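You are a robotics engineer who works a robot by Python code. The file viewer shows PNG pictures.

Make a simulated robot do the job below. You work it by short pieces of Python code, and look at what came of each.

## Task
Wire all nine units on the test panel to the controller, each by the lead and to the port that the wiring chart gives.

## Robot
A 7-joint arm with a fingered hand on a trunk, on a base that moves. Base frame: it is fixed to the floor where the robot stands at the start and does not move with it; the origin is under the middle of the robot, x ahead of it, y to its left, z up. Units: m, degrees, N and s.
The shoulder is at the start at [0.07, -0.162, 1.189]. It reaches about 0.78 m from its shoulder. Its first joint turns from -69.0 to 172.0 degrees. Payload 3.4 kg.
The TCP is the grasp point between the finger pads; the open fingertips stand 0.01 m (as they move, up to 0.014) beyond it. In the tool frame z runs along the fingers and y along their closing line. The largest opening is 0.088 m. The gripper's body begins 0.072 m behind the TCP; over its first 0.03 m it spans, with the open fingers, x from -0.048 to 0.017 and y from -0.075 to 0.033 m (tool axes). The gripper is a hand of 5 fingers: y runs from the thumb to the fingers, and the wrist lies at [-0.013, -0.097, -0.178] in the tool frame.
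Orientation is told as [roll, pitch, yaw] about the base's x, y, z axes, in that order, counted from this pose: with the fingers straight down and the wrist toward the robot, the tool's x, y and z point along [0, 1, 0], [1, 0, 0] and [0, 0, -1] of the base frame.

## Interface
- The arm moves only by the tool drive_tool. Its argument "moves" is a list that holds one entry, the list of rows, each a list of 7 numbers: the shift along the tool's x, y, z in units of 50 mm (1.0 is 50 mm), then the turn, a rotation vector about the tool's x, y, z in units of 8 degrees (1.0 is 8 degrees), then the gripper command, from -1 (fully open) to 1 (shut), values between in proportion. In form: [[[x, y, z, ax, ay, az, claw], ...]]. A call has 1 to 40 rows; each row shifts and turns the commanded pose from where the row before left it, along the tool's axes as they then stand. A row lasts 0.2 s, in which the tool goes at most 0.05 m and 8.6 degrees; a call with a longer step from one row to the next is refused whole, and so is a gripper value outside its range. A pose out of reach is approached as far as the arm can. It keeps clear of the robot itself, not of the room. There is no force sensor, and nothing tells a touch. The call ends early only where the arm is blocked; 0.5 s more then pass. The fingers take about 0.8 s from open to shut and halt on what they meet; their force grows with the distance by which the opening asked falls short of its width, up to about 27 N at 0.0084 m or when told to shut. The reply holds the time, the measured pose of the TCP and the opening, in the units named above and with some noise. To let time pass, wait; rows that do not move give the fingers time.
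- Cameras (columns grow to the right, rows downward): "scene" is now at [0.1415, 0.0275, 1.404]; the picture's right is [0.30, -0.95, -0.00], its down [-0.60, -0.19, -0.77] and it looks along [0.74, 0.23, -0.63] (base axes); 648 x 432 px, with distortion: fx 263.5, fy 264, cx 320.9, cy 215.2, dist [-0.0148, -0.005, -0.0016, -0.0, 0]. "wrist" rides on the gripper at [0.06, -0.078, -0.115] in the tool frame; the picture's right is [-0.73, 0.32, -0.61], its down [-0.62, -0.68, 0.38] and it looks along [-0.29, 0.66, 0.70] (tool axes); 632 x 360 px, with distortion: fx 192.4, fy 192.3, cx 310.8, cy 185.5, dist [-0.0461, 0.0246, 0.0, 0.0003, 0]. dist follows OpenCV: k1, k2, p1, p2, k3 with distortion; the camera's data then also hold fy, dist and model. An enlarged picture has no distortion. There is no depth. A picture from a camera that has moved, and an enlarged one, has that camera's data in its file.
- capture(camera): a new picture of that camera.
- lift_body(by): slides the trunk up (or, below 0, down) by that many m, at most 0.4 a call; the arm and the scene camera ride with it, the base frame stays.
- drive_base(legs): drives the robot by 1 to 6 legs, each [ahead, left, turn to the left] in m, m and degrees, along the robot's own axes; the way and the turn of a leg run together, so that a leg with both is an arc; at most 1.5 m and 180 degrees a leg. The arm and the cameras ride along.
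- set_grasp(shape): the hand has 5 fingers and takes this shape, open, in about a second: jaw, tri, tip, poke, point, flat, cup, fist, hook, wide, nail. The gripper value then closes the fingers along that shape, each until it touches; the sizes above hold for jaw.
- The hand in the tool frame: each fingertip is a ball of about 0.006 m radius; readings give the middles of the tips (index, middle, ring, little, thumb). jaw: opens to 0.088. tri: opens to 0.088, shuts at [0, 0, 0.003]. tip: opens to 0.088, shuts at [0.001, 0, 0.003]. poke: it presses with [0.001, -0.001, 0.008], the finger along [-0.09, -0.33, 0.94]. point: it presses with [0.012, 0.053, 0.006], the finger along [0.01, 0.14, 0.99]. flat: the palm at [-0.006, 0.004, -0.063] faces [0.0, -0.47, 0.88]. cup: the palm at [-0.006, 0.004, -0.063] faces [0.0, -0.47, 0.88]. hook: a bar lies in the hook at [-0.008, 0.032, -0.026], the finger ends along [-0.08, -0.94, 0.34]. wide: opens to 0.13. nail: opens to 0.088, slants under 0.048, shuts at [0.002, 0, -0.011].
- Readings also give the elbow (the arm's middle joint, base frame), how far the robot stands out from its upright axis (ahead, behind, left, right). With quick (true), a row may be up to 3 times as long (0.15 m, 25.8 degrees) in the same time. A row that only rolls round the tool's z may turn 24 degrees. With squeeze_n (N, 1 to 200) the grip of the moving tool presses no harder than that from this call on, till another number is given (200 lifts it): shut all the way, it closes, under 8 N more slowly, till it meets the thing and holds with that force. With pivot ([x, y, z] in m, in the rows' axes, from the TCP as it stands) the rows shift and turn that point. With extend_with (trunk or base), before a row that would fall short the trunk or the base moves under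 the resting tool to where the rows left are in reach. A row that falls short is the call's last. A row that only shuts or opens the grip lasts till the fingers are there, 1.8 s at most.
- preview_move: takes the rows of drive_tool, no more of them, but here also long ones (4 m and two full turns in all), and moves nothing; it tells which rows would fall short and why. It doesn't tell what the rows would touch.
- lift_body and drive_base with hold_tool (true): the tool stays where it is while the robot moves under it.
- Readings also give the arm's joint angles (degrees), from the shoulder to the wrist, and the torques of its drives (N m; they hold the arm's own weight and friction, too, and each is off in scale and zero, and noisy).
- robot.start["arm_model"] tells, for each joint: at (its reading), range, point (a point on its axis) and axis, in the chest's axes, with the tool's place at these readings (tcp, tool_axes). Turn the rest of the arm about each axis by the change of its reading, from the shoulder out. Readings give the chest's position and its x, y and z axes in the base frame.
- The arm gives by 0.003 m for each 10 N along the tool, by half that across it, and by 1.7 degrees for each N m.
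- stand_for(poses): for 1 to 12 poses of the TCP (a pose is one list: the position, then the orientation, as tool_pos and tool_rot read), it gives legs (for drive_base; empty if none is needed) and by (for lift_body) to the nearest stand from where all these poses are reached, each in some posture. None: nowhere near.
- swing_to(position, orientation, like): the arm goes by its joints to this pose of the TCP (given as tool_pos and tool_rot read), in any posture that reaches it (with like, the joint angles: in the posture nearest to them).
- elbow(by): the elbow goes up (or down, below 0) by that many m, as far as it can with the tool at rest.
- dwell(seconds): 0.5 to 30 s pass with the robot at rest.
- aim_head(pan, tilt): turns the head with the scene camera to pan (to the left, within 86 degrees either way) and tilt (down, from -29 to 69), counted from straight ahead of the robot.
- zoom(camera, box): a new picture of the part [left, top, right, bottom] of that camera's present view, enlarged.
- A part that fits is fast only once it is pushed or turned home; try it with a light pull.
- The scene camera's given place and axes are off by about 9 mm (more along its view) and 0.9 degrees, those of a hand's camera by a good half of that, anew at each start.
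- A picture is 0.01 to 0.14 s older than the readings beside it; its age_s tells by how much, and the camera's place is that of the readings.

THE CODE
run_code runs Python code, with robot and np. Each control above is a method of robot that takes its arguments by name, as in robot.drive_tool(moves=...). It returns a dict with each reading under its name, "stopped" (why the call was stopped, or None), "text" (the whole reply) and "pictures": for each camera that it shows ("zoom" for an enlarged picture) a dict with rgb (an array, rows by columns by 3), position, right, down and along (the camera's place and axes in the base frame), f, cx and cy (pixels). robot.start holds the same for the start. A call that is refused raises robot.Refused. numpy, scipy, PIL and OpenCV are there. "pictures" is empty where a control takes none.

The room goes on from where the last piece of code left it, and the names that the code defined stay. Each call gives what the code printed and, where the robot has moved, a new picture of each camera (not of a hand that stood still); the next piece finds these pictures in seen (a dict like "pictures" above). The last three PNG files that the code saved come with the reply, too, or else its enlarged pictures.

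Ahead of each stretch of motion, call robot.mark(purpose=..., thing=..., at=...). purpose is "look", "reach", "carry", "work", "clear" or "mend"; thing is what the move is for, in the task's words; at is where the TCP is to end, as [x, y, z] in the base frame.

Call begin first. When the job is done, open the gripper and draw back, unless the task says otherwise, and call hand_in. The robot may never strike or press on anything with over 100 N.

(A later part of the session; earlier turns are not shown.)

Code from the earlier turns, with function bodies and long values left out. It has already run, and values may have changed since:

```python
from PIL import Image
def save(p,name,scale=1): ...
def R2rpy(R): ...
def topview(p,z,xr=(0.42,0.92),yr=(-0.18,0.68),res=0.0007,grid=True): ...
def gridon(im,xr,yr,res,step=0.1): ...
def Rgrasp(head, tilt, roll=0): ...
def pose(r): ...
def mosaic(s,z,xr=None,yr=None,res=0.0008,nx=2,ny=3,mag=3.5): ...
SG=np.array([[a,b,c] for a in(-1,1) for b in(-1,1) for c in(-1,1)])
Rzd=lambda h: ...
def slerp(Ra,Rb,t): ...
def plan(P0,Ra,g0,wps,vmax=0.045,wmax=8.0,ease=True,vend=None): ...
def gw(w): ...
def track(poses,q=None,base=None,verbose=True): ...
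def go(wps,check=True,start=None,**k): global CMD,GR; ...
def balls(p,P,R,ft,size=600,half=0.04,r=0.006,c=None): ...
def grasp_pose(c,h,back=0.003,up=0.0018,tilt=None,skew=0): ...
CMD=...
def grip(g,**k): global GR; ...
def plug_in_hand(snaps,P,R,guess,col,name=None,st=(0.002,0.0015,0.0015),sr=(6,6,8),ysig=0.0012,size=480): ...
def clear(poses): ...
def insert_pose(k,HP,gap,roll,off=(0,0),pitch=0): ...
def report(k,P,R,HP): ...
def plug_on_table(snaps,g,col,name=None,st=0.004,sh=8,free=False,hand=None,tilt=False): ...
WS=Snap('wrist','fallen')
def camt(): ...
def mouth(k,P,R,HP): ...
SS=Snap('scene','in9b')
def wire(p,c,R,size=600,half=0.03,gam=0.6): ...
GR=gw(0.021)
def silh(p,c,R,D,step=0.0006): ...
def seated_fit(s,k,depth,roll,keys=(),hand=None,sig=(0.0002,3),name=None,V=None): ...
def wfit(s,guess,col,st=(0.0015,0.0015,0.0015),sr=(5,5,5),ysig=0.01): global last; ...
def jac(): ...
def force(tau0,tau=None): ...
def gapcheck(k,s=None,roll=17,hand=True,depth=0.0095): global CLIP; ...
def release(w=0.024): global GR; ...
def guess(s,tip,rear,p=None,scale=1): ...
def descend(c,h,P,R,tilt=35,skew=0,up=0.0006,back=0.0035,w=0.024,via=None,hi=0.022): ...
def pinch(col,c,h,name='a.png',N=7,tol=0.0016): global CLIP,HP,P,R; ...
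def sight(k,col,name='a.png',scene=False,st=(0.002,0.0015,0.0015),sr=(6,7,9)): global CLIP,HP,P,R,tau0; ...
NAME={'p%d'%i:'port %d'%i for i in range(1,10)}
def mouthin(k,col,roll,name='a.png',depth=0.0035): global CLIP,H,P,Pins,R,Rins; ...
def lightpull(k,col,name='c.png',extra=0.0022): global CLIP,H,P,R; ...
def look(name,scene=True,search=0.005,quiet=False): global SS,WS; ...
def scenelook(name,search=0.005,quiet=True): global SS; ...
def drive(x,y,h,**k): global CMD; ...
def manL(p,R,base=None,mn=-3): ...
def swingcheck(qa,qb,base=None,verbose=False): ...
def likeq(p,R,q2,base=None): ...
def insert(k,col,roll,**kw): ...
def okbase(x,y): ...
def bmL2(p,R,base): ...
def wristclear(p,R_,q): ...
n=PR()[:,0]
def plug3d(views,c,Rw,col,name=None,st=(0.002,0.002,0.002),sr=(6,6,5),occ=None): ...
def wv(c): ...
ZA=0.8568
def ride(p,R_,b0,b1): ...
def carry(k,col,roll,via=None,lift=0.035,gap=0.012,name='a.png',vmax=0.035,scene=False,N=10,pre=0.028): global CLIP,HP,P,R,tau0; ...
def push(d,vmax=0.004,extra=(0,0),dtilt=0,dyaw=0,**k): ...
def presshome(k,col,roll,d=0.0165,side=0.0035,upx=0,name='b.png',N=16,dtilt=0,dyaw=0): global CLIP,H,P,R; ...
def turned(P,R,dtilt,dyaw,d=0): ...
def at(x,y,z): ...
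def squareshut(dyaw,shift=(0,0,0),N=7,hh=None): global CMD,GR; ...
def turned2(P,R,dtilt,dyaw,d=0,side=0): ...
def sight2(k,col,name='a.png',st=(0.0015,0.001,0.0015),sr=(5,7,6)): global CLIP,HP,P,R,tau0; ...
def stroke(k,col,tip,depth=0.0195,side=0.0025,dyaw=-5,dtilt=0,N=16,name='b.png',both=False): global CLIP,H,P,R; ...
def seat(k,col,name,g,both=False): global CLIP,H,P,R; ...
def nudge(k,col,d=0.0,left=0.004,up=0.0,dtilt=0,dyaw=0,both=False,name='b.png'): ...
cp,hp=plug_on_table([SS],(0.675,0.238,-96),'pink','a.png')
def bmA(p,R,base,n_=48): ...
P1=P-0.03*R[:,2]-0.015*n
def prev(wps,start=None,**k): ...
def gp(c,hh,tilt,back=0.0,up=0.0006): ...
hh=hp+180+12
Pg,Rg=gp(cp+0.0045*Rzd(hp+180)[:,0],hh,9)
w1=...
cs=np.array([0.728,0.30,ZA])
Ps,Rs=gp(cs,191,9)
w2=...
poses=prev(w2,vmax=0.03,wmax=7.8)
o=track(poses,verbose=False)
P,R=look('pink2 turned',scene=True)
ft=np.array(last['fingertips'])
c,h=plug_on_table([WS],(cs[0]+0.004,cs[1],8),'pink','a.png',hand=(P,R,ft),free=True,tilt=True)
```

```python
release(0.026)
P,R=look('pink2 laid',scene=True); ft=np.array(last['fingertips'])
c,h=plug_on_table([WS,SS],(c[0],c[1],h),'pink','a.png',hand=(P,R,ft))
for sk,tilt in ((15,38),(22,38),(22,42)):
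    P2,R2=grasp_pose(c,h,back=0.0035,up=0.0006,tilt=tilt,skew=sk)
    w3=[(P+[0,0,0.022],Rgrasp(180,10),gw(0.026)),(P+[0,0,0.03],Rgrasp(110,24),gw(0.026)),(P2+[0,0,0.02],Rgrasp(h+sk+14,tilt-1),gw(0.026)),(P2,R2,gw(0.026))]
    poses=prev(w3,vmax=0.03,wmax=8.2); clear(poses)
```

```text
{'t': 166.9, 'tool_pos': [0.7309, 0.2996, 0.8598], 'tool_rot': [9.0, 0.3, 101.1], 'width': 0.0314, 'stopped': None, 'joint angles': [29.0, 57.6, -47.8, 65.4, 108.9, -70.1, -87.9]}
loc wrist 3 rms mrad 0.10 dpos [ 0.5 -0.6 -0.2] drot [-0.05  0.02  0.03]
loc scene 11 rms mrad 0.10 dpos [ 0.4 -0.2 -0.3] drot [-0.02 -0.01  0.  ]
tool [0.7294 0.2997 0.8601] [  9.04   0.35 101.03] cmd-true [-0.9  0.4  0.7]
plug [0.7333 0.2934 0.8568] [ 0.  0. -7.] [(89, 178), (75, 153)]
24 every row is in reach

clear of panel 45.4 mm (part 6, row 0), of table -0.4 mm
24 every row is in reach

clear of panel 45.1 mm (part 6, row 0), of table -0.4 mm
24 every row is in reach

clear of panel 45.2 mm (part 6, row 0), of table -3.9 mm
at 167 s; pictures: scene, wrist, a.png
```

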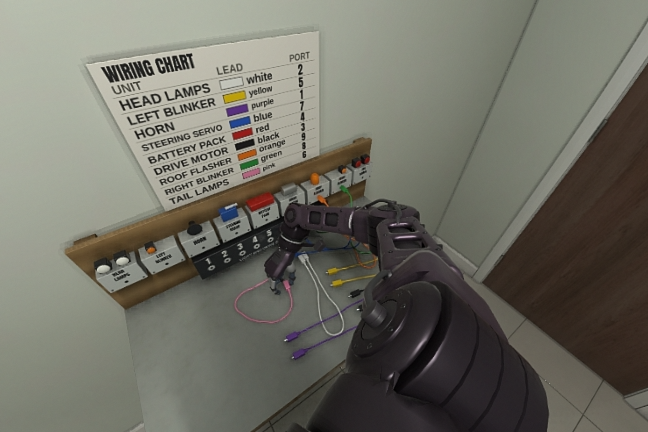

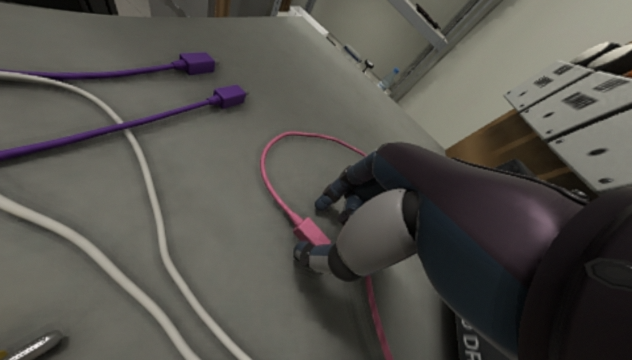

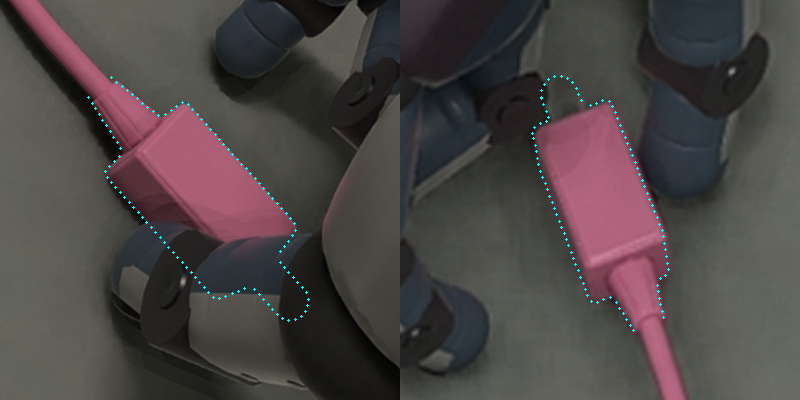

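```python
P2,R2=grasp_pose(c+[0,-0.008,0],-10,back=0.0035,up=0.0006,tilt=36,skew=28)
w3=[(P+[0,0,0.022],Rgrasp(181,10),gw(0.026)),(P+[-0.003,-0.004,0.032],Rgrasp(110,24),gw(0.026)),(P2+[-0.006,0,0.026],R2,gw(0.027))]
robot.mark(purpose='reach',thing='pink lead, second plug',at=list(map(float,P2)))
go(w3,start=(P,R),vmax=0.03,wmax=8.2)
P,R=look('pink2 above',scene=True); ft=np.array(last['fingertips'])
save(WS.tile(c+0.045*SG*[1,1,0.1],2,6),'b.png',1.4)
Image.fromarray(mosaic(SS,ZA,(0.6,0.88),(0.15,0.5),0.0004)).save('a.png')
```

```text
{'t': 172.3, 'tool_pos': [0.7214, 0.2852, 0.8855], 'tool_rot': [36.2, -0.1, -71.7], 'width': 0.0263, 'stopped': None, 'joint angles': [-14.9, 7.4, 9.1, 115.7, -30.9, -71.7, 106.5]}
   err mm [-0.6 -0.1 -0.7] deg [-0.03 -0.22  0.3 ]
loc wrist 6 rms mrad 0.09 dpos [ 0.1  0.1 -0.7] drot [ 0.02 -0.11  0.1 ]
loc scene 12 rms mrad 0.09 dpos [ 0.4 -0.3 -0.2] drot [-0.01 -0.01 -0.01]
tool [0.7211 0.2852 0.8867] [ 36.22  -0.07 -71.61] cmd-true [ 0.8  0.1 -0.6]
at 172 s; pictures: scene, wrist, b.png, a.png
```

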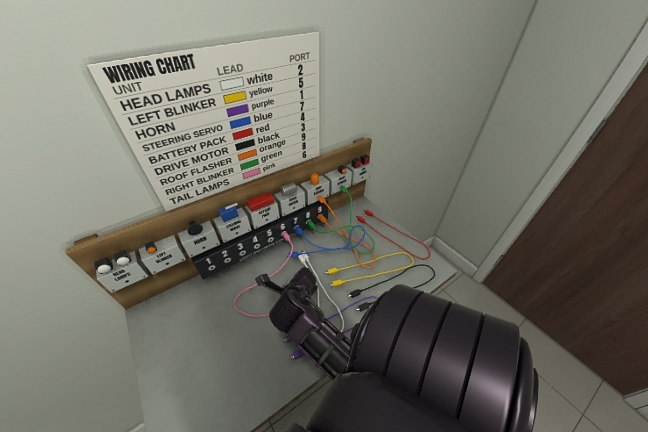

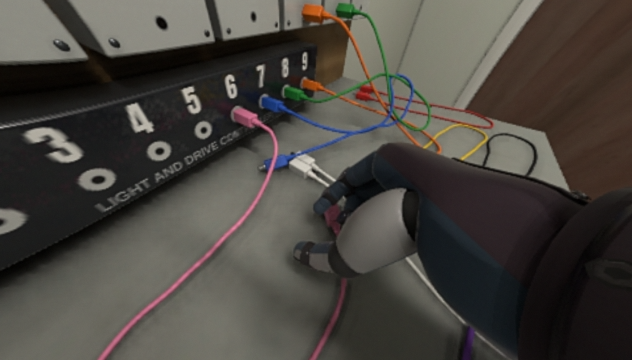

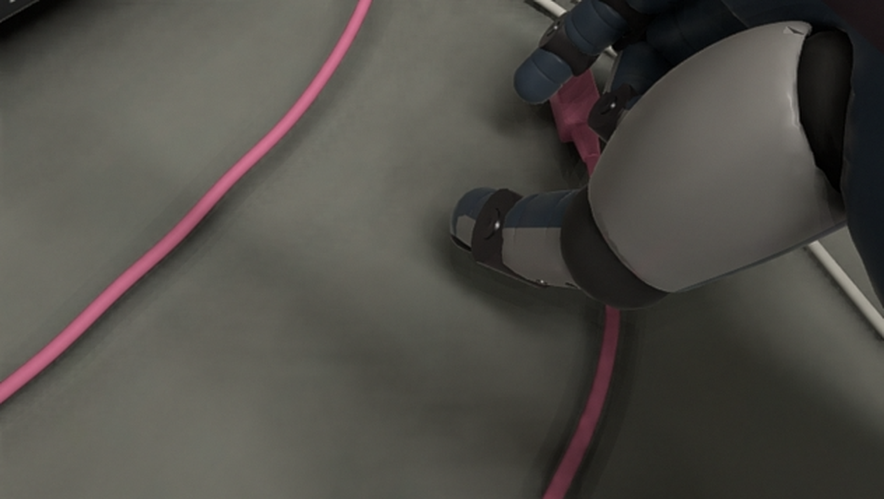

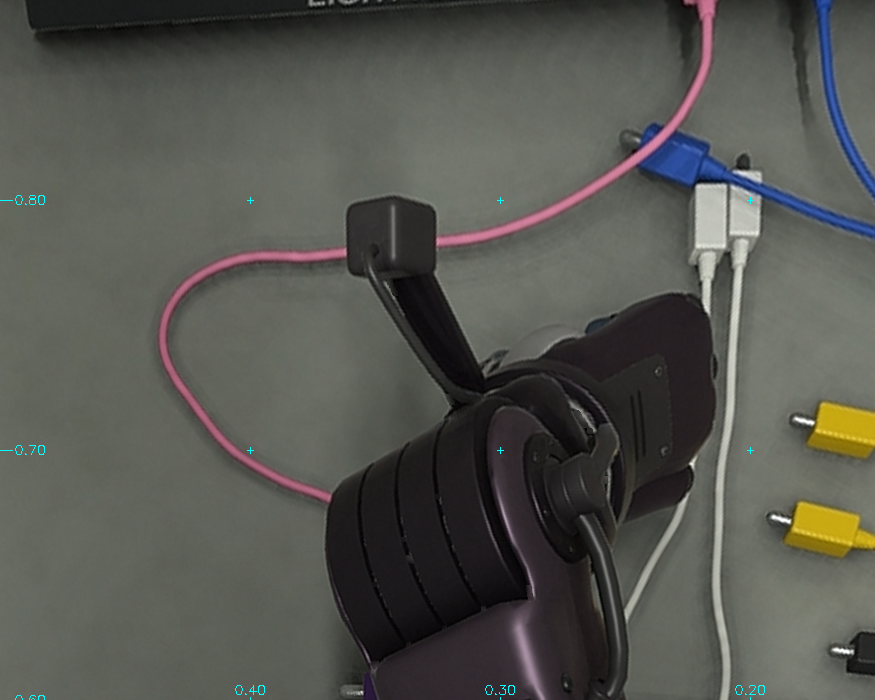

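```python
p=WS.tile(np.array([0.735,0.25,ZA])+0.035*SG*[1,1,0.1],2,6); im=np.clip(255*(p['rgb']/255.)**0.6,0,255).astype(np.uint8); save(dict(p,rgb=im),'b.png',1.8)
tv=topview(dict(p,rgb=im),ZA,(0.66,0.80),(0.19,0.33),0.00016,False); Image.fromarray(gridon(tv,(0.66,0.80),(0.19,0.33),0.00016)).save('a.png')
```

```text
at 172 s; pictures: b.png, a.png
```

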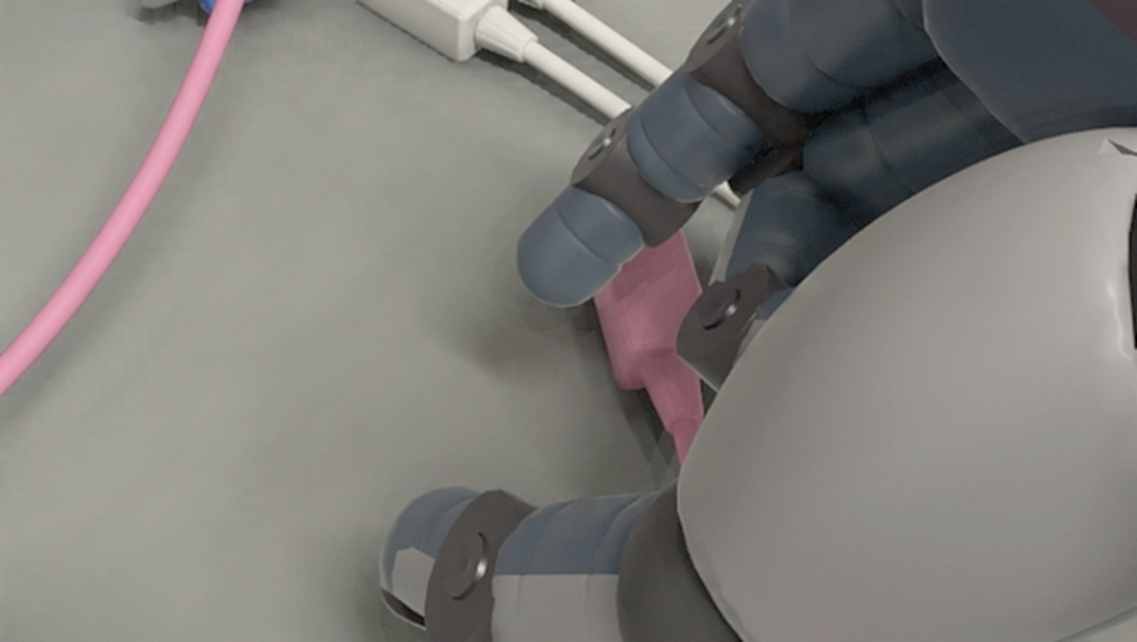

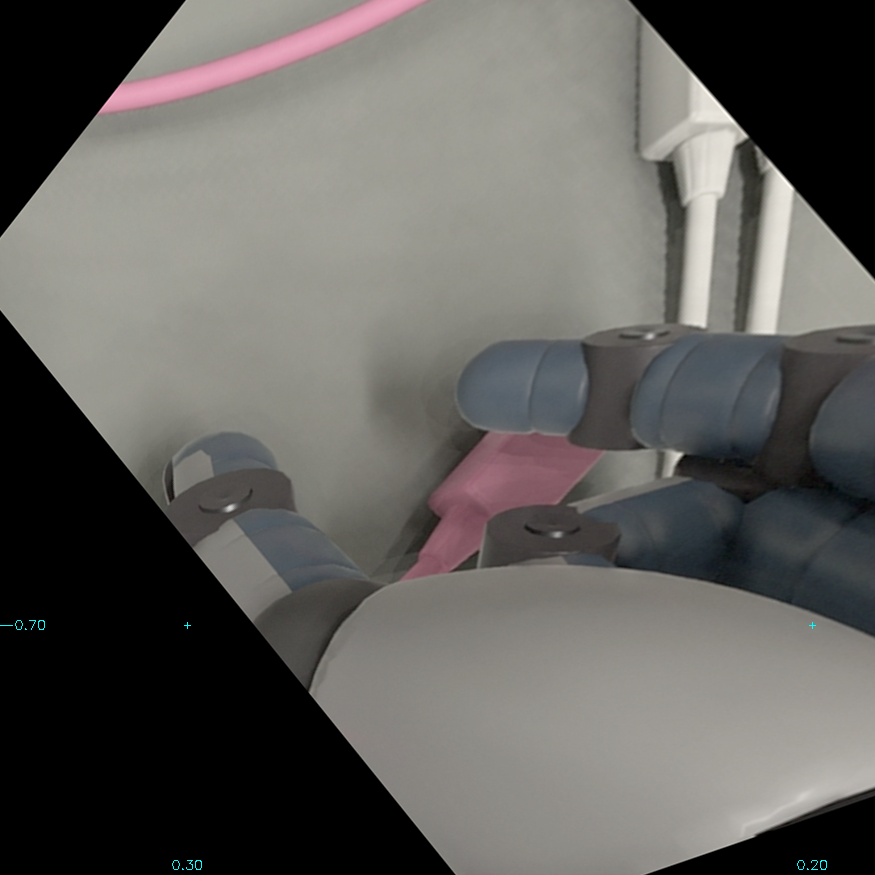

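```python
c,h=plug_on_table([WS],(0.727,0.245,-42),'pink','a.png',hand=(P,R,ft),st=0.003,sh=6)
print(ft[0],ft[4])
Rg=Rgrasp(3,36); fi=np.array([0.0014,0.0195,0.0045]); fth=np.array([-0.0003,-0.0205,0.0008])
I0=c+Rzd(h)@np.array([0.005,-0.0145,0.0006]); P0=I0-Rg@fi
print('index',I0,'thumb in plug',np.round(Rzd(h).T@(P0+Rg@fth-c)*1e3,1))
Rg2=Rgrasp(6,36); I1=np.array([0.731,0.266,ZA+0.0006])
w4=[(P0+[-0.001,-0.001,0.018],Rg,gw(0.030)),(P0,Rg,gw(0.030)),(I1-Rg2@fi,Rg2,gw(0.028))]
poses=prev(w4,vmax=0.015,wmax=7); clear(poses); o=track(poses,verbose=False); print([round(x[0]) for x in o],np.round(o[-1][1]))
```

```text
plug [0.726  0.2458 0.8568] [  0.    0.  -43.4] [(59, 150)]
[0.0005 0.0193 0.0029] [ 0.0004 -0.0198  0.003 ]
index [0.7197 0.2318 0.8574] thumb in plug [-26.4  10.5   2.6]
8 every row is in reach

clear of panel 145.4 mm (part 0, row 7), of table 1.5 mm
[9, 10, 9, 12, 14, 14, 14, 14] [ -7.  -8.  19. 107. -45. -67. 107.]
at 172 s; pictures: scene, wrist, a.png
```

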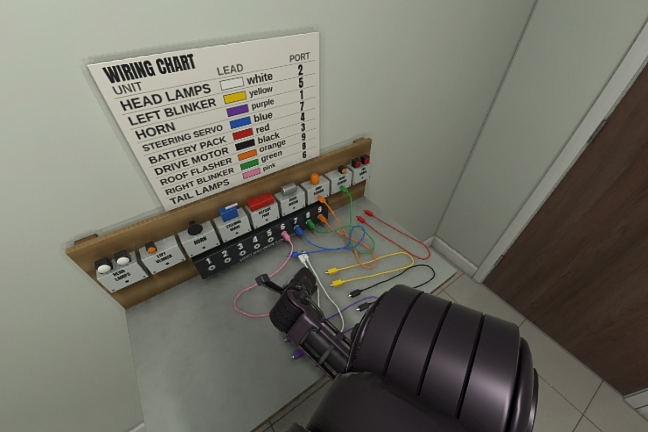

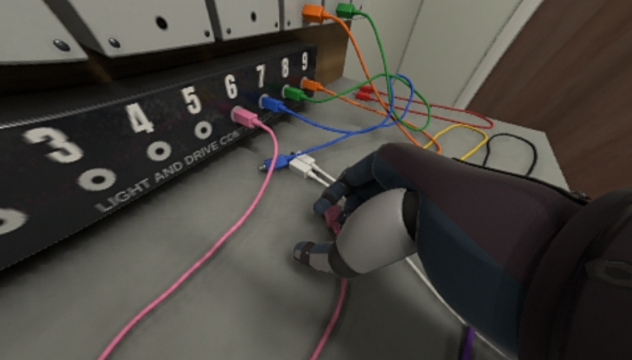

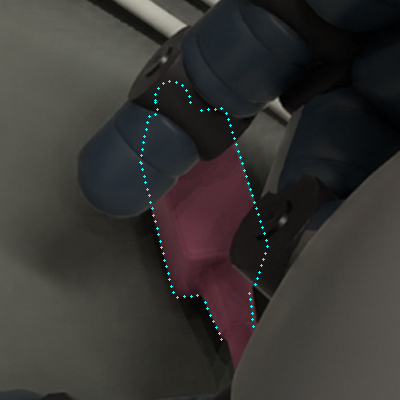

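```python
Rg=Rgrasp(4,33); fi=np.array([0.0008,0.021,0.0035]); P0=I0-Rg@fi
Rg2=Rgrasp(7,33); I1=np.array([0.7305,0.270,ZA+0.0006])
w4=[(P0+[-0.001,-0.001,0.018],Rg,gw(0.030)),(P0,Rg,gw(0.030)),(I1-Rg2@np.array([0.0008,0.019,0.0035]),Rg2,gw(0.026))]
robot.mark(purpose='reach',thing='pink lead, second plug',at=list(map(float,w4[-1][0])))
go(w4,start=(P,R),vmax=0.014,wmax=7)
P,R=look('pink2 swept',scene=False); ft=np.array(last['fingertips'])
c,h=plug_on_table([WS],(0.732,0.283,-15),'pink','a.png',hand=(P,R,ft),st=0.005,sh=12)
print([np.round(Rzd(h).T@(P+R@f-c)*1e3,1) for f in ft[[0,4]]], 'hand-plug heading',R2rpy(R)[2]+90-h)
Image.fromarray(balls(WS.tile(P+0.03*SG,2),P,R,ft)).save('b.png')
```

```text
{'t': 174.5, 'tool_pos': [0.7252, 0.2896, 0.8591], 'tool_rot': [32.9, 0.2, -83.2], 'width': 0.0261, 'stopped': None, 'joint angles': [-7.6, 2.0, 9.2, 106.2, -39.7, -77.6, 112.4]}
   err mm [-0.4  1.1 -0.8] deg [ 0.19  0.12 -0.2 ]
loc wrist 2 rms mrad 0.06 dpos [ 0.3 -0.6  0.3] drot [ 0.09 -0.03 -0.09]
tool [0.7256 0.2893 0.8608] [ 32.8    0.09 -83.28] cmd-true [-0.  -0.8 -0.9]
plug [0.7416 0.2786 0.8568] [  0.    0.  -25.2] [(106, 163)]
[array([ -7.6, -11.1,   1.3]), array([-28.5,  21. ,   3. ])] hand-plug heading 31.906469311998855
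at 175 s; pictures: scene, wrist, a.png, b.png
```

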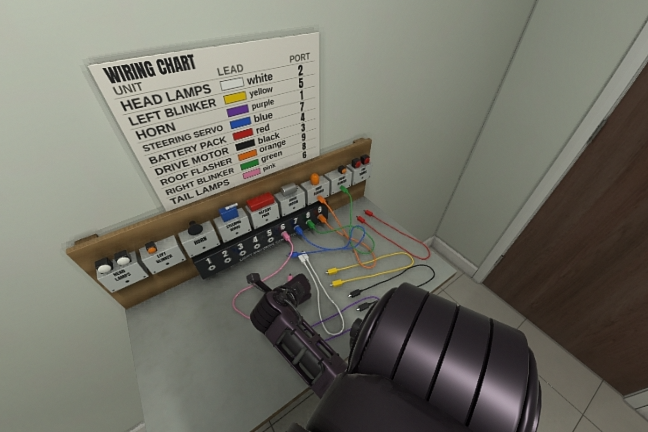

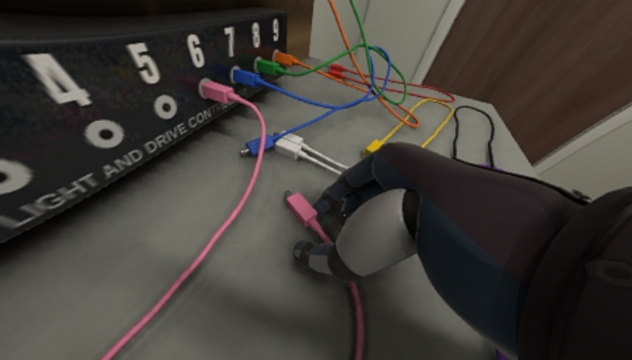

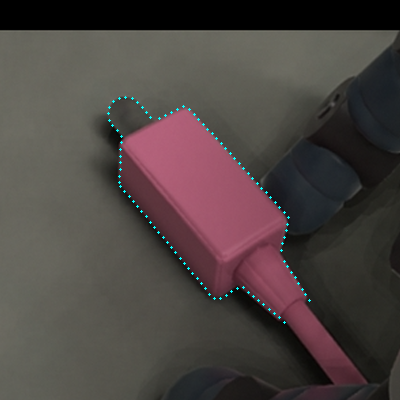

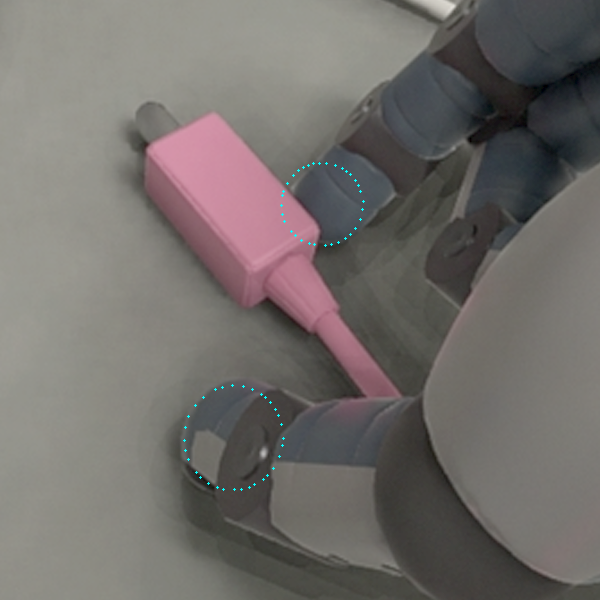

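```python
I2=c+Rzd(h)@np.array([0.0035,-0.0095,0.0]); I2[2]=ZA+0.0004
Rg=Rgrasp(1,35); P3=I2-Rg@np.array([0.0008,0.0175,0.0035])
go([(P3,Rg,gw(0.023))],start=(P,R),vmax=0.008,wmax=4)
P,R=look('pink2 swept2',scene=False); ft=np.array(last['fingertips'])
c,h=plug_on_table([WS],(c[0],c[1],h+3),'pink','a.png',hand=(P,R,ft),st=0.004,sh=8)
print([np.round(Rzd(h).T@(P+R@f-c)*1e3,1) for f in ft[[0,4]]], 'hand-plug heading',R2rpy(R)[2]+90-h)
Image.fromarray(balls(WS.tile(P+0.03*SG,2),P,R,ft)).save('b.png')
```

```text
{'t': 175.5, 'tool_pos': [0.738, 0.2849, 0.8593], 'tool_rot': [34.9, 0.1, -89.0], 'width': 0.0193, 'stopped': None, 'joint angles': [-4.2, 0.5, 10.4, 102.0, -43.8, -78.0, 117.4]}
   err mm [ 0.2 -1.1 -0.3] deg [0.1 0.1 0. ]
loc wrist 2 rms mrad 0.02 dpos [-0.8  0.7 -0.6] drot [ 0.04  0.06 -0.  ]
tool [0.7378 0.2852 0.8593] [ 34.84   0.07 -89.03] cmd-true [0.  0.8 0.3]
plug [0.7523 0.2822 0.8568] [  0.    0.  -17.3] [(102, 166)]
[array([ -9.6, -10.6,   1.6]), array([-17. ,  10.5,   2.5])] hand-plug heading 18.228924061839376
at 175 s; pictures: scene, wrist, a.png, b.png
```

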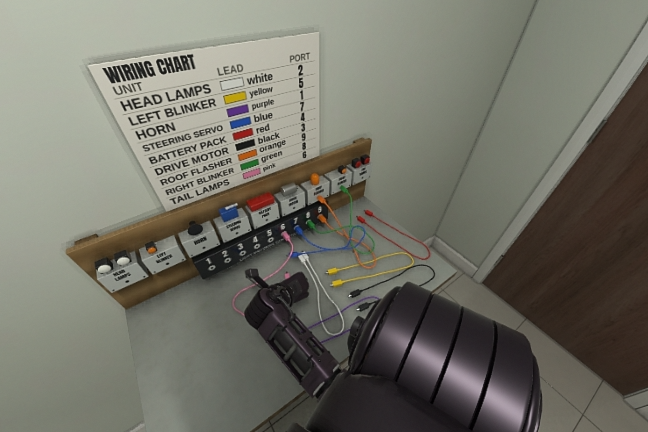

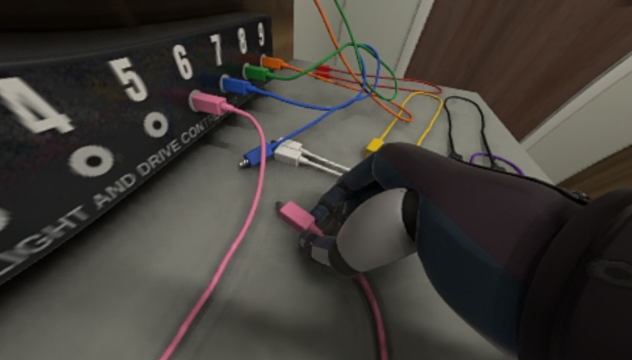

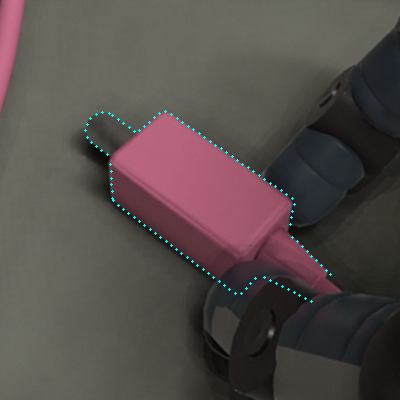

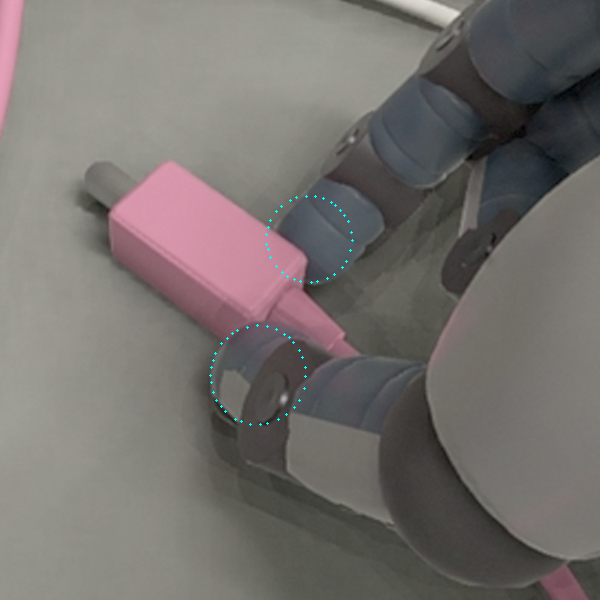

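```python
print(ft[0],ft[4])
robot.mark(purpose='reach',thing='pink lead, second plug',at=list(map(float,P+[0.008,-0.02,0])))
go([(CMD[0]+[0.001,-0.004,0.0005],CMD[1],gw(0.032)),(CMD[0]+[0.003,-0.017,0.0005],CMD[1],gw(0.034))],start=CMD,vmax=0.006,wmax=4,check=True)
P,R=look('pink2 free',scene=False); ft=np.array(last['fingertips']); print(ft[0],ft[4])
c,h=plug_on_table([WS],(c[0]-0.002,c[1]-0.022,h-12),'pink','a.png',hand=(P,R,ft),st=0.006,sh=10)
print([np.round(Rzd(h).T@(P+R@f-c)*1e3,1) for f in ft[[0,4]]], 'hand-plug heading',R2rpy(R)[2]+90-h)
Image.fromarray(balls(WS.tile(P+0.03*SG,2),P,R,ft)).save('b.png')
```

```text
[0.0012 0.0103 0.0019] [ 0.0013 -0.0121  0.0009]
{'t': 176.8, 'tool_pos': [0.7411, 0.268, 0.8597], 'tool_rot': [34.9, 0.2, -88.9], 'width': 0.0352, 'stopped': None, 'joint angles': [-4.7, 2.1, 12.4, 102.2, -41.5, -76.9, 116.2]}
   err mm [ 0.3 -1.  -0.4] deg [0.2 0.1 0.1]
loc wrist 2 rms mrad 0.11 dpos [-0.5  0.8  0.8] drot [-0.48 -0.13  0.18]
tool [0.7417 0.2665 0.8605] [ 34.93  -0.42 -88.72] cmd-true [-0.9  2.4 -0.4]
[0.0006 0.0206 0.003 ] [ 0.0011 -0.0233  0.0023]
plug [0.7492 0.2536 0.8568] [  0.    0.  -33.8] [(101, 159)]
[array([ 0.2, -9. ,  1.7]), array([-25. ,  26.9,   2.3])] hand-plug heading 35.07193128639492
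at 178 s; pictures: scene, wrist, a.png, b.png
```

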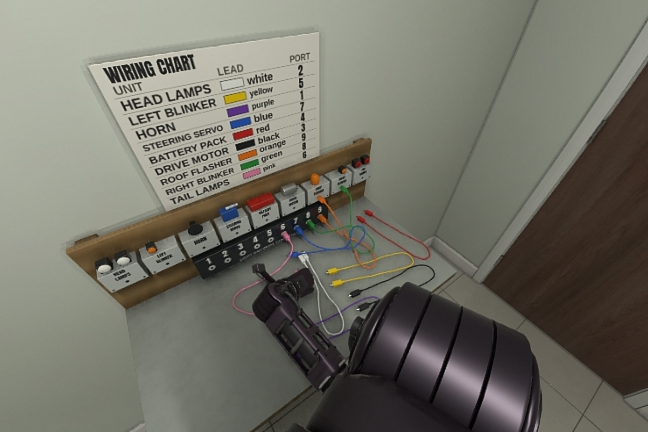

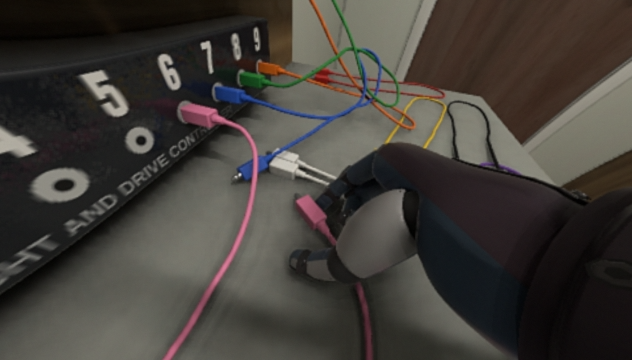

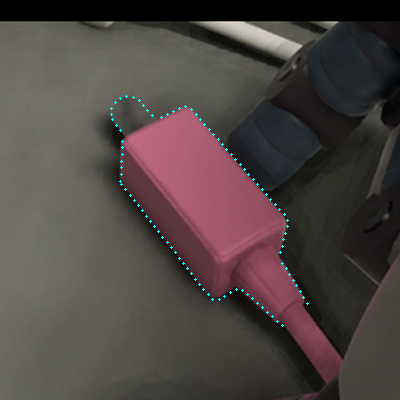

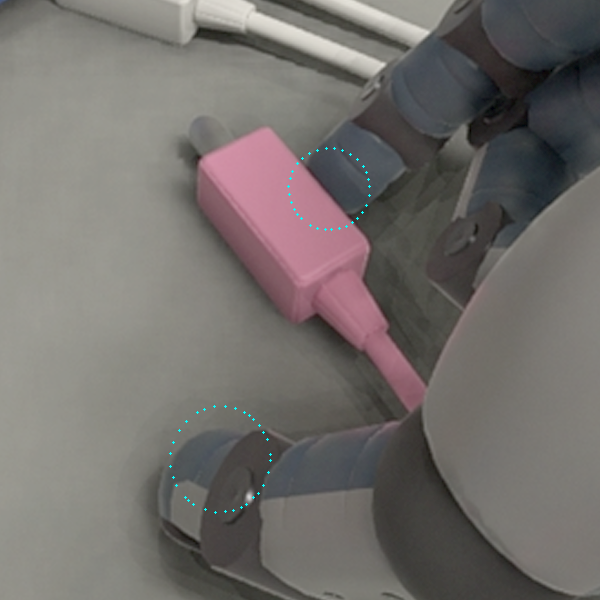

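```python
r=robot.preview_move(moves=[[[0,0,0,0,0,0,GR]]]); 
fi=np.array([0.0006,0.0215,0.003]); Pm=pose(last)[0]; P,R=pose(last)
Iw=c+Rzd(h)@np.array([0.0002,-0.0105,0]); Iw[2]=ZA+0.0008
for hh in (-12,-8,-4):
    Rg=Rgrasp(hh,36); Rm=Rgrasp((hh+1)/2,35.5)
    w5=[(Iw+Rzd(h)@np.array([0.001,-0.006,0])-Rm@fi,Rm,GR),(Iw+Rzd(h)@np.array([0.0075,-0.007,0])-Rg@fi,Rg,GR)]
    rows,poses=plan(P,R,GR,w5,vmax=0.006,wmax=5); t=robot.preview_move(moves=[rows])['text']; print(hh,t[:200])
    if 'every row' in t: break
go(w5,start=(P,R),vmax=0.006,wmax=5,check=False)
P,R=look('pink2 free2',scene=False); ft=np.array(last['fingertips']); print(ft[0],ft[4])
c,h=plug_on_table([WS],(c[0]-0.001,c[1]-0.003,h-2),'pink','a.png',hand=(P,R,ft),st=0.004,sh=6)
print([np.round(Rzd(h).T@(P+R@f-c)*1e3,1) for f in ft[[0,4]]], 'hand-plug heading',R2rpy(R)[2]+90-h)
Image.fromarray(balls(WS.tile(P+0.03*SG,2),P,R,ft)).save('b.png')
```

```text
-12 every row is in reach
fingertips at the last pose, as now bent (base frame): [[0.746, 0.232, 0.856], [0.721, 0.266, 0.887], [0.706, 0.272, 0.884], [0.696, 0.275, 0.882], [0.756, 0.281, 0.856]]
{'t': 179.6, 'tool_pos': [0.7463, 0.2577, 0.8612], 'tool_rot': [36.2, 0.0, -102.2], 'width': 0.034, 'stopped': None, 'joint angles': [2.3, -2.4, 17.0, 95.7, -50.4, -81.0, 123.1]}
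   err mm [-1.8  1.4  1.5] deg [-0.04 -0.2  -0.2 ]
loc wrist 1 rms mrad 0.01 dpos [0.5 1.1 0.1] drot [ 0.04 -0.03  0.08]
tool [0.7475 0.2567 0.8608] [  36.21    0.04 -102.13] cmd-true [ 0.6 -0.5 -1.1]
[0.0006 0.0223 0.0035] [-0.0014 -0.0221  0.0022]
plug [0.7492 0.2546 0.8568] [  0.    0.  -34.5] [(125, 171)]
[array([  8.3, -18.9,   1.5]), array([-10.8,  21.3,   1.4])] hand-plug heading 22.35404583836859
at 180 s; pictures: scene, wrist, a.png, b.png
```

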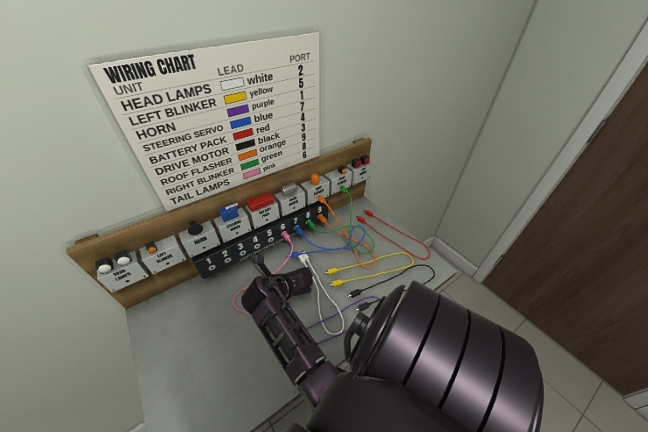

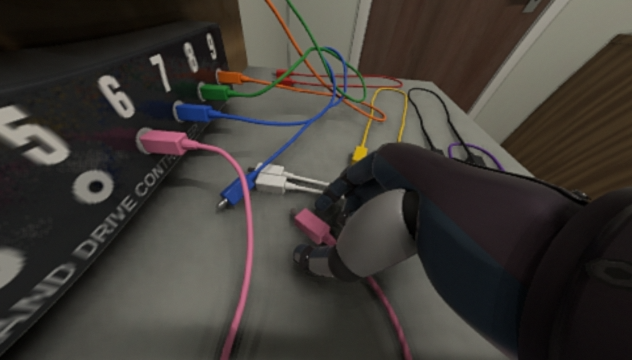

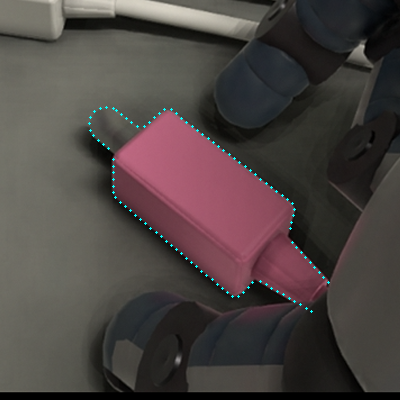

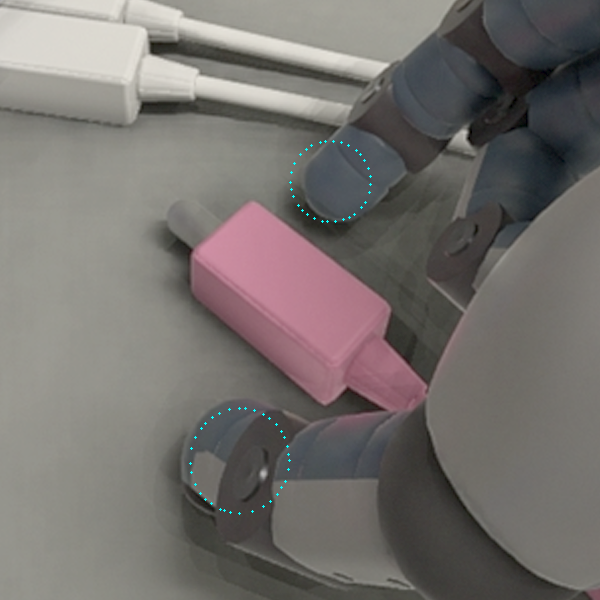

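```python
squareshut(0,(-0.0022,-0.0008,-0.0006),N=10)
P,R=look('pink2 shut2',scene=False); ft=np.array(last['fingertips'])
HP=plug_in_hand([WS],P,R,(R.T@(c-P),R.T@Rzd(h+15)),'pink','a.png',sr=(6,5,12)); print(P+R@HP[0])
```

```text
{'t': 180.9, 'tool_pos': [0.7466, 0.2564, 0.8605], 'tool_rot': [36.2, -0.4, -102.3], 'width': 0.0059, 'stopped': None, 'joint angles': [2.1, -2.5, 16.8, 95.8, -50.9, -81.1, 123.3]}
[0.0013, 0.0128, 0.0055] [0.0005, -0.0118, 0.0026]
loc wrist 1 rms mrad 0.00 dpos [-0.1  0.  -0.2] drot [ 0.01  0.02 -0.  ]
tool [0.7454 0.2567 0.8611] [  36.27   -0.3  -102.43] cmd-true [ 0.5  0.2 -2. ]
in hand c [-0.1  1.4  6.2] tip [17.6  7.4 19. ] roll,pitch,yaw vs nominal [  0.5   0.7 -15.3] [(71, 170)] | index,thumb in plug [  3.7 -10.8   1.6] [-5.  12.3  3.2]
[0.7486 0.2545 0.856 ]
at 181 s; pictures: scene, wrist, a.png
```

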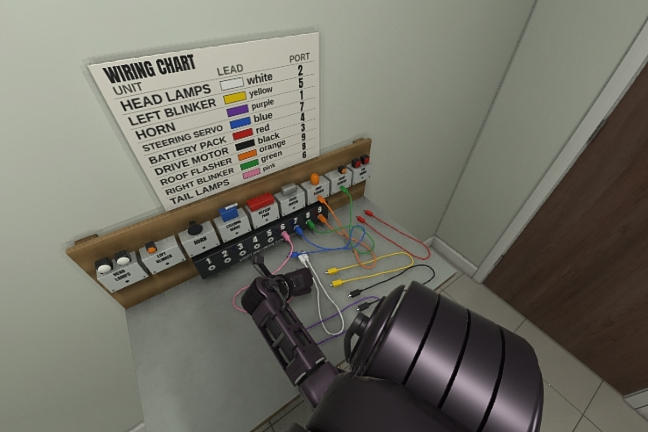

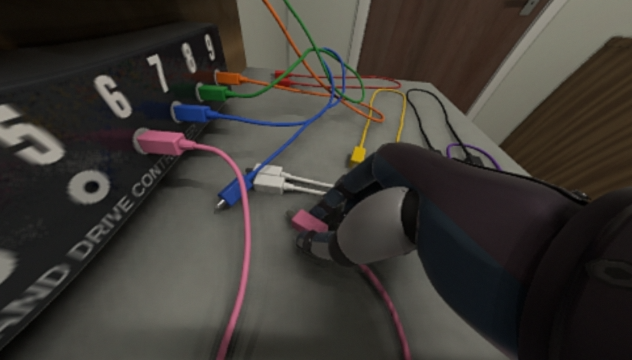

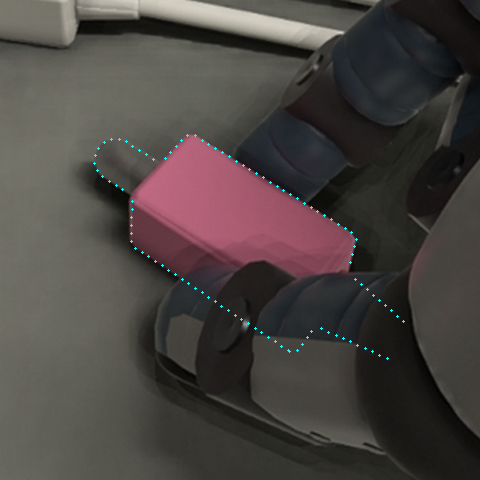

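```python
for b in [(0.231,0.439,25,1.3),(0.24,0.38,25,1.3),(0.24,0.35,25,1.3),(0.24,0.36,20,1.3),(0.26,0.38,20,1.3)]:
    print(b,[[round(bmL2(*turned2(*insert_pose('u9',HP,g_,roll),0,dy),b)[0]) for g_,dy in ((0.03,0),(0,0),(-0.02,-15))] for roll in (20,30)])
Pi,Ri=insert_pose('u9',HP,0.012,25); print(Pi,R2rpy(Ri)); clear([turned2(*insert_pose('u9',HP,-0.014,25),0,-15)]); clear([turned2(*insert_pose('u9',HP,-0.014,32),0,-15)])
```

```text
(0.231, 0.439, 25, 1.3) [[39, 27, 26], [24, -99, -99]]
(0.24, 0.38, 25, 1.3) [[35, 41, 46], [35, 43, 43]]
(0.24, 0.35, 25, 1.3) [[33, 38, 40], [33, 40, 46]]
(0.24, 0.36, 20, 1.3) [[40, 58, 39], [41, 51, 41]]
(0.26, 0.38, 20, 1.3) [[36, 43, 41], [37, 51, 43]]
[ 0.8519 -0.0703  0.9903] [ 42.7146  24.0521 -69.4605]
clear of panel 16.6 mm (part 0, row 0), of table 120.7 mm
clear of panel 16.6 mm (part 0, row 0), of table 117.6 mm
at 181 s; pictures: none, as the robot has not moved
```

```python
clear([turned2(*insert_pose('u9',HP,-0.014,20),0,-15)])
Pi,Ri=insert_pose('u9',HP,0.014,20)
wp=[(P+[0.002,-0.002,0.03],Rgrasp(4,42,0),1),(np.array([0.755,0.20,0.985]),Rgrasp(16,50,0),1),(np.array([0.775,0.08,1.035]),Rgrasp(14,52,2),1),(np.array([0.81,-0.04,1.025]),Rgrasp(12,48,10),1),(Pi-0.014*n+[0,-0.008,0.006],slerp(Rgrasp(12,48,10),Ri,0.8),1),(Pi,Ri,1)]
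rows,poses=plan(P,R,1,wp,vmax=0.028,wmax=7); clear(poses); print(len(rows)); o=track(poses,verbose=False); print([round(x[0]) if x else None for x in o])
robot.mark(purpose='carry',thing='pink lead to TAIL LAMPS',at=list(map(float,Pi)))
go(wp,start=(P,R),vmax=0.028,wmax=7,squeeze_n=14)
tip=sight2('u9','pink',st=(0.002,0.0015,0.002),sr=(6,14,9))
Image.fromarray(mosaic(SS,ZA,(0.5,0.92),(-0.1,0.5),0.0006)).save('b.png')
```

```text
clear of panel 16.6 mm (part 0, row 0), of table 123.0 mm
clear of panel 38.4 mm (part 0, row 19), of table 5.7 mm
20
[6, 13, 17, 18, 18, 18, 19, 16, 14, 13, 13, 15, 15, 15, 17, 18, 23, 28, 30, 30]
{'t': 186.2, 'tool_pos': [0.8522, -0.0707, 0.9859], 'tool_rot': [41.4, 19.3, -69.8], 'width': 0.0067, 'stopped': None, 'joint angles': [-3.6, 61.0, 32.5, 46.9, 60.6, -49.4, 59.3]}
   err mm [ 2.3 -0.7 -4.6] deg [ 0.11 -0.18  0.15]
[0.0011, 0.0106, 0.004] [0.004, -0.0099, 0.0025]
loc wrist 1 rms mrad 0.02 dpos [-1.1  1.1 -0.7] drot [0.06 0.08 0.02]
loc scene 12 rms mrad 0.10 dpos [ 0.4 -0.3 -0.3] drot [-0.02 -0.01 -0.01]
tool [ 0.8521 -0.07    0.9867] [ 41.36  19.45 -69.8 ] cmd-true [-2.2  0.   3.8]
in hand c [0.6 1.9 7.2] tip [20.9  5.9 16.4] roll,pitch,yaw vs nominal [  9.8 -10.3 -10.4] [(68, 183)] | index,thumb in plug [ 0.7 -8.2  4.2] [-1.  12.5  4. ]
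tip rel u9 (in,left,up) mm [-11.06   0.16   0.65] axis yaw 1.0, up 12.1 deg
in hand c [1.6 0.7 5.5] tip [20.9  5.8 16.2] roll,pitch,yaw vs nominal [ 11.7  -5.9 -13.1] [(54, 180), (90, 154)] | index,thumb in plug [ 1.1 -9.5  2.8] [-1.8 11.   1.9]
tip rel u9 (in,left,up) mm [-11.22   0.1    0.81] axis yaw -0.1, up 7.1 deg
at 186 s; pictures: scene, wrist, a.png, b.png
```

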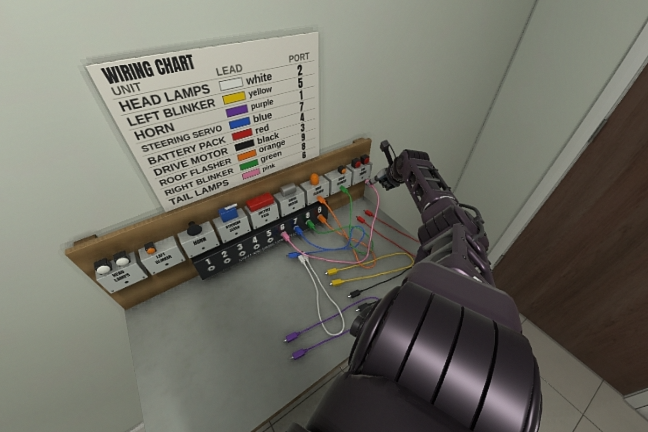

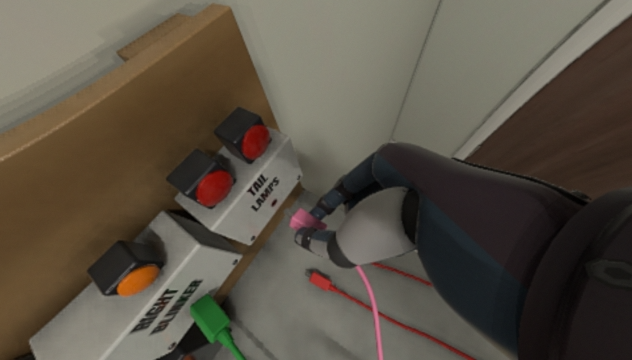

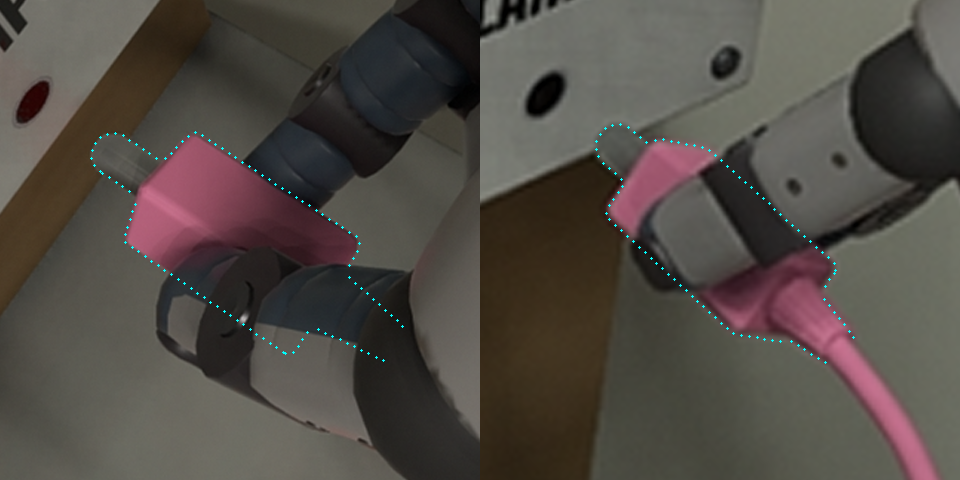

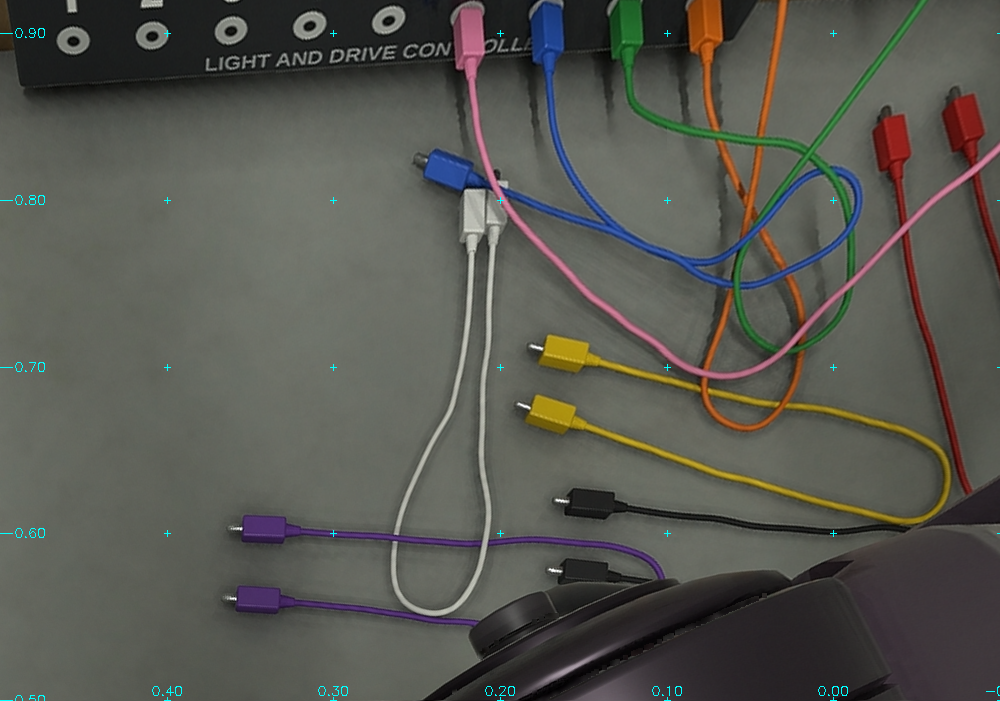

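```python
def closein(k,col,roll,gap=0.0025,pitch=0,both=True,comp=0.0):
    Pa,Ra=insert_pose(k,HP,gap,roll,pitch=pitch); off=(CMD[0]-P)*comp
    robot.mark(purpose='work',thing='%s lead into %s'%(col,NAME[k]),at=list(map(float,Pa+(gap+0.0096)*n)))
    clear([(Pa+0.014*n,Ra)])
    go([(Pa+off,Ra,1)],start=(P,R),vmax=0.006,wmax=4)
    if both: return sight2(k,col)
    sight(k,col,st=(0.0015,0.001,0.001),sr=(4,5,5)); return report(k,P,R,HP)
tip=closein('u9','pink',20,gap=0.003,pitch=-2)
```

```text
clear of panel 12.6 mm (part 0, row 0), of table 121.2 mm
{'t': 187.1, 'tool_pos': [0.8618, -0.0705, 0.9872], 'tool_rot': [35.5, 19.2, -71.7], 'width': 0.0073, 'stopped': None, 'joint angles': [5.4, 63.9, 23.3, 41.9, 57.1, -52.7, 60.4]}
   err mm [ 1.4 -1.  -1.1] deg [0.17 0.22 0.09]
[0.0011, 0.0106, 0.004] [0.0011, -0.0112, 0.0019]
loc wrist 1 rms mrad 0.01 dpos [-0.6  0.5 -0.3] drot [0.04 0.05 0.01]
loc scene 11 rms mrad 0.10 dpos [ 0.4 -0.3 -0.3] drot [-0.01 -0.01  0.  ]
tool [ 0.8604 -0.0692  0.9887] [ 35.55  19.26 -71.71] cmd-true [ 0.  -0.4 -0.4]
in hand c [0.2 1.4 7.2] tip [21.1  3.  16. ] roll,pitch,yaw vs nominal [  4.8 -12.2  -4. ] [(75, 181)] | index,thumb in plug [ 0.2 -8.9  3.9] [-2.1 12.9  4.3]
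tip rel u9 (in,left,up) mm [-3.63  2.91  1.51] axis yaw 6.5, up 10.7 deg
in hand c [1.1 0.4 5.7] tip [21.   3.2 16. ] roll,pitch,yaw vs nominal [ 5.1 -7.7 -7. ] [(58, 182), (87, 158)] | index,thumb in plug [  0.5 -10.1   2.3] [-3.1 11.5  2.6]
tip rel u9 (in,left,up) mm [-3.6   2.78  1.41] axis yaw 5.2, up 5.4 deg
at 187 s; pictures: scene, wrist, a.png
```

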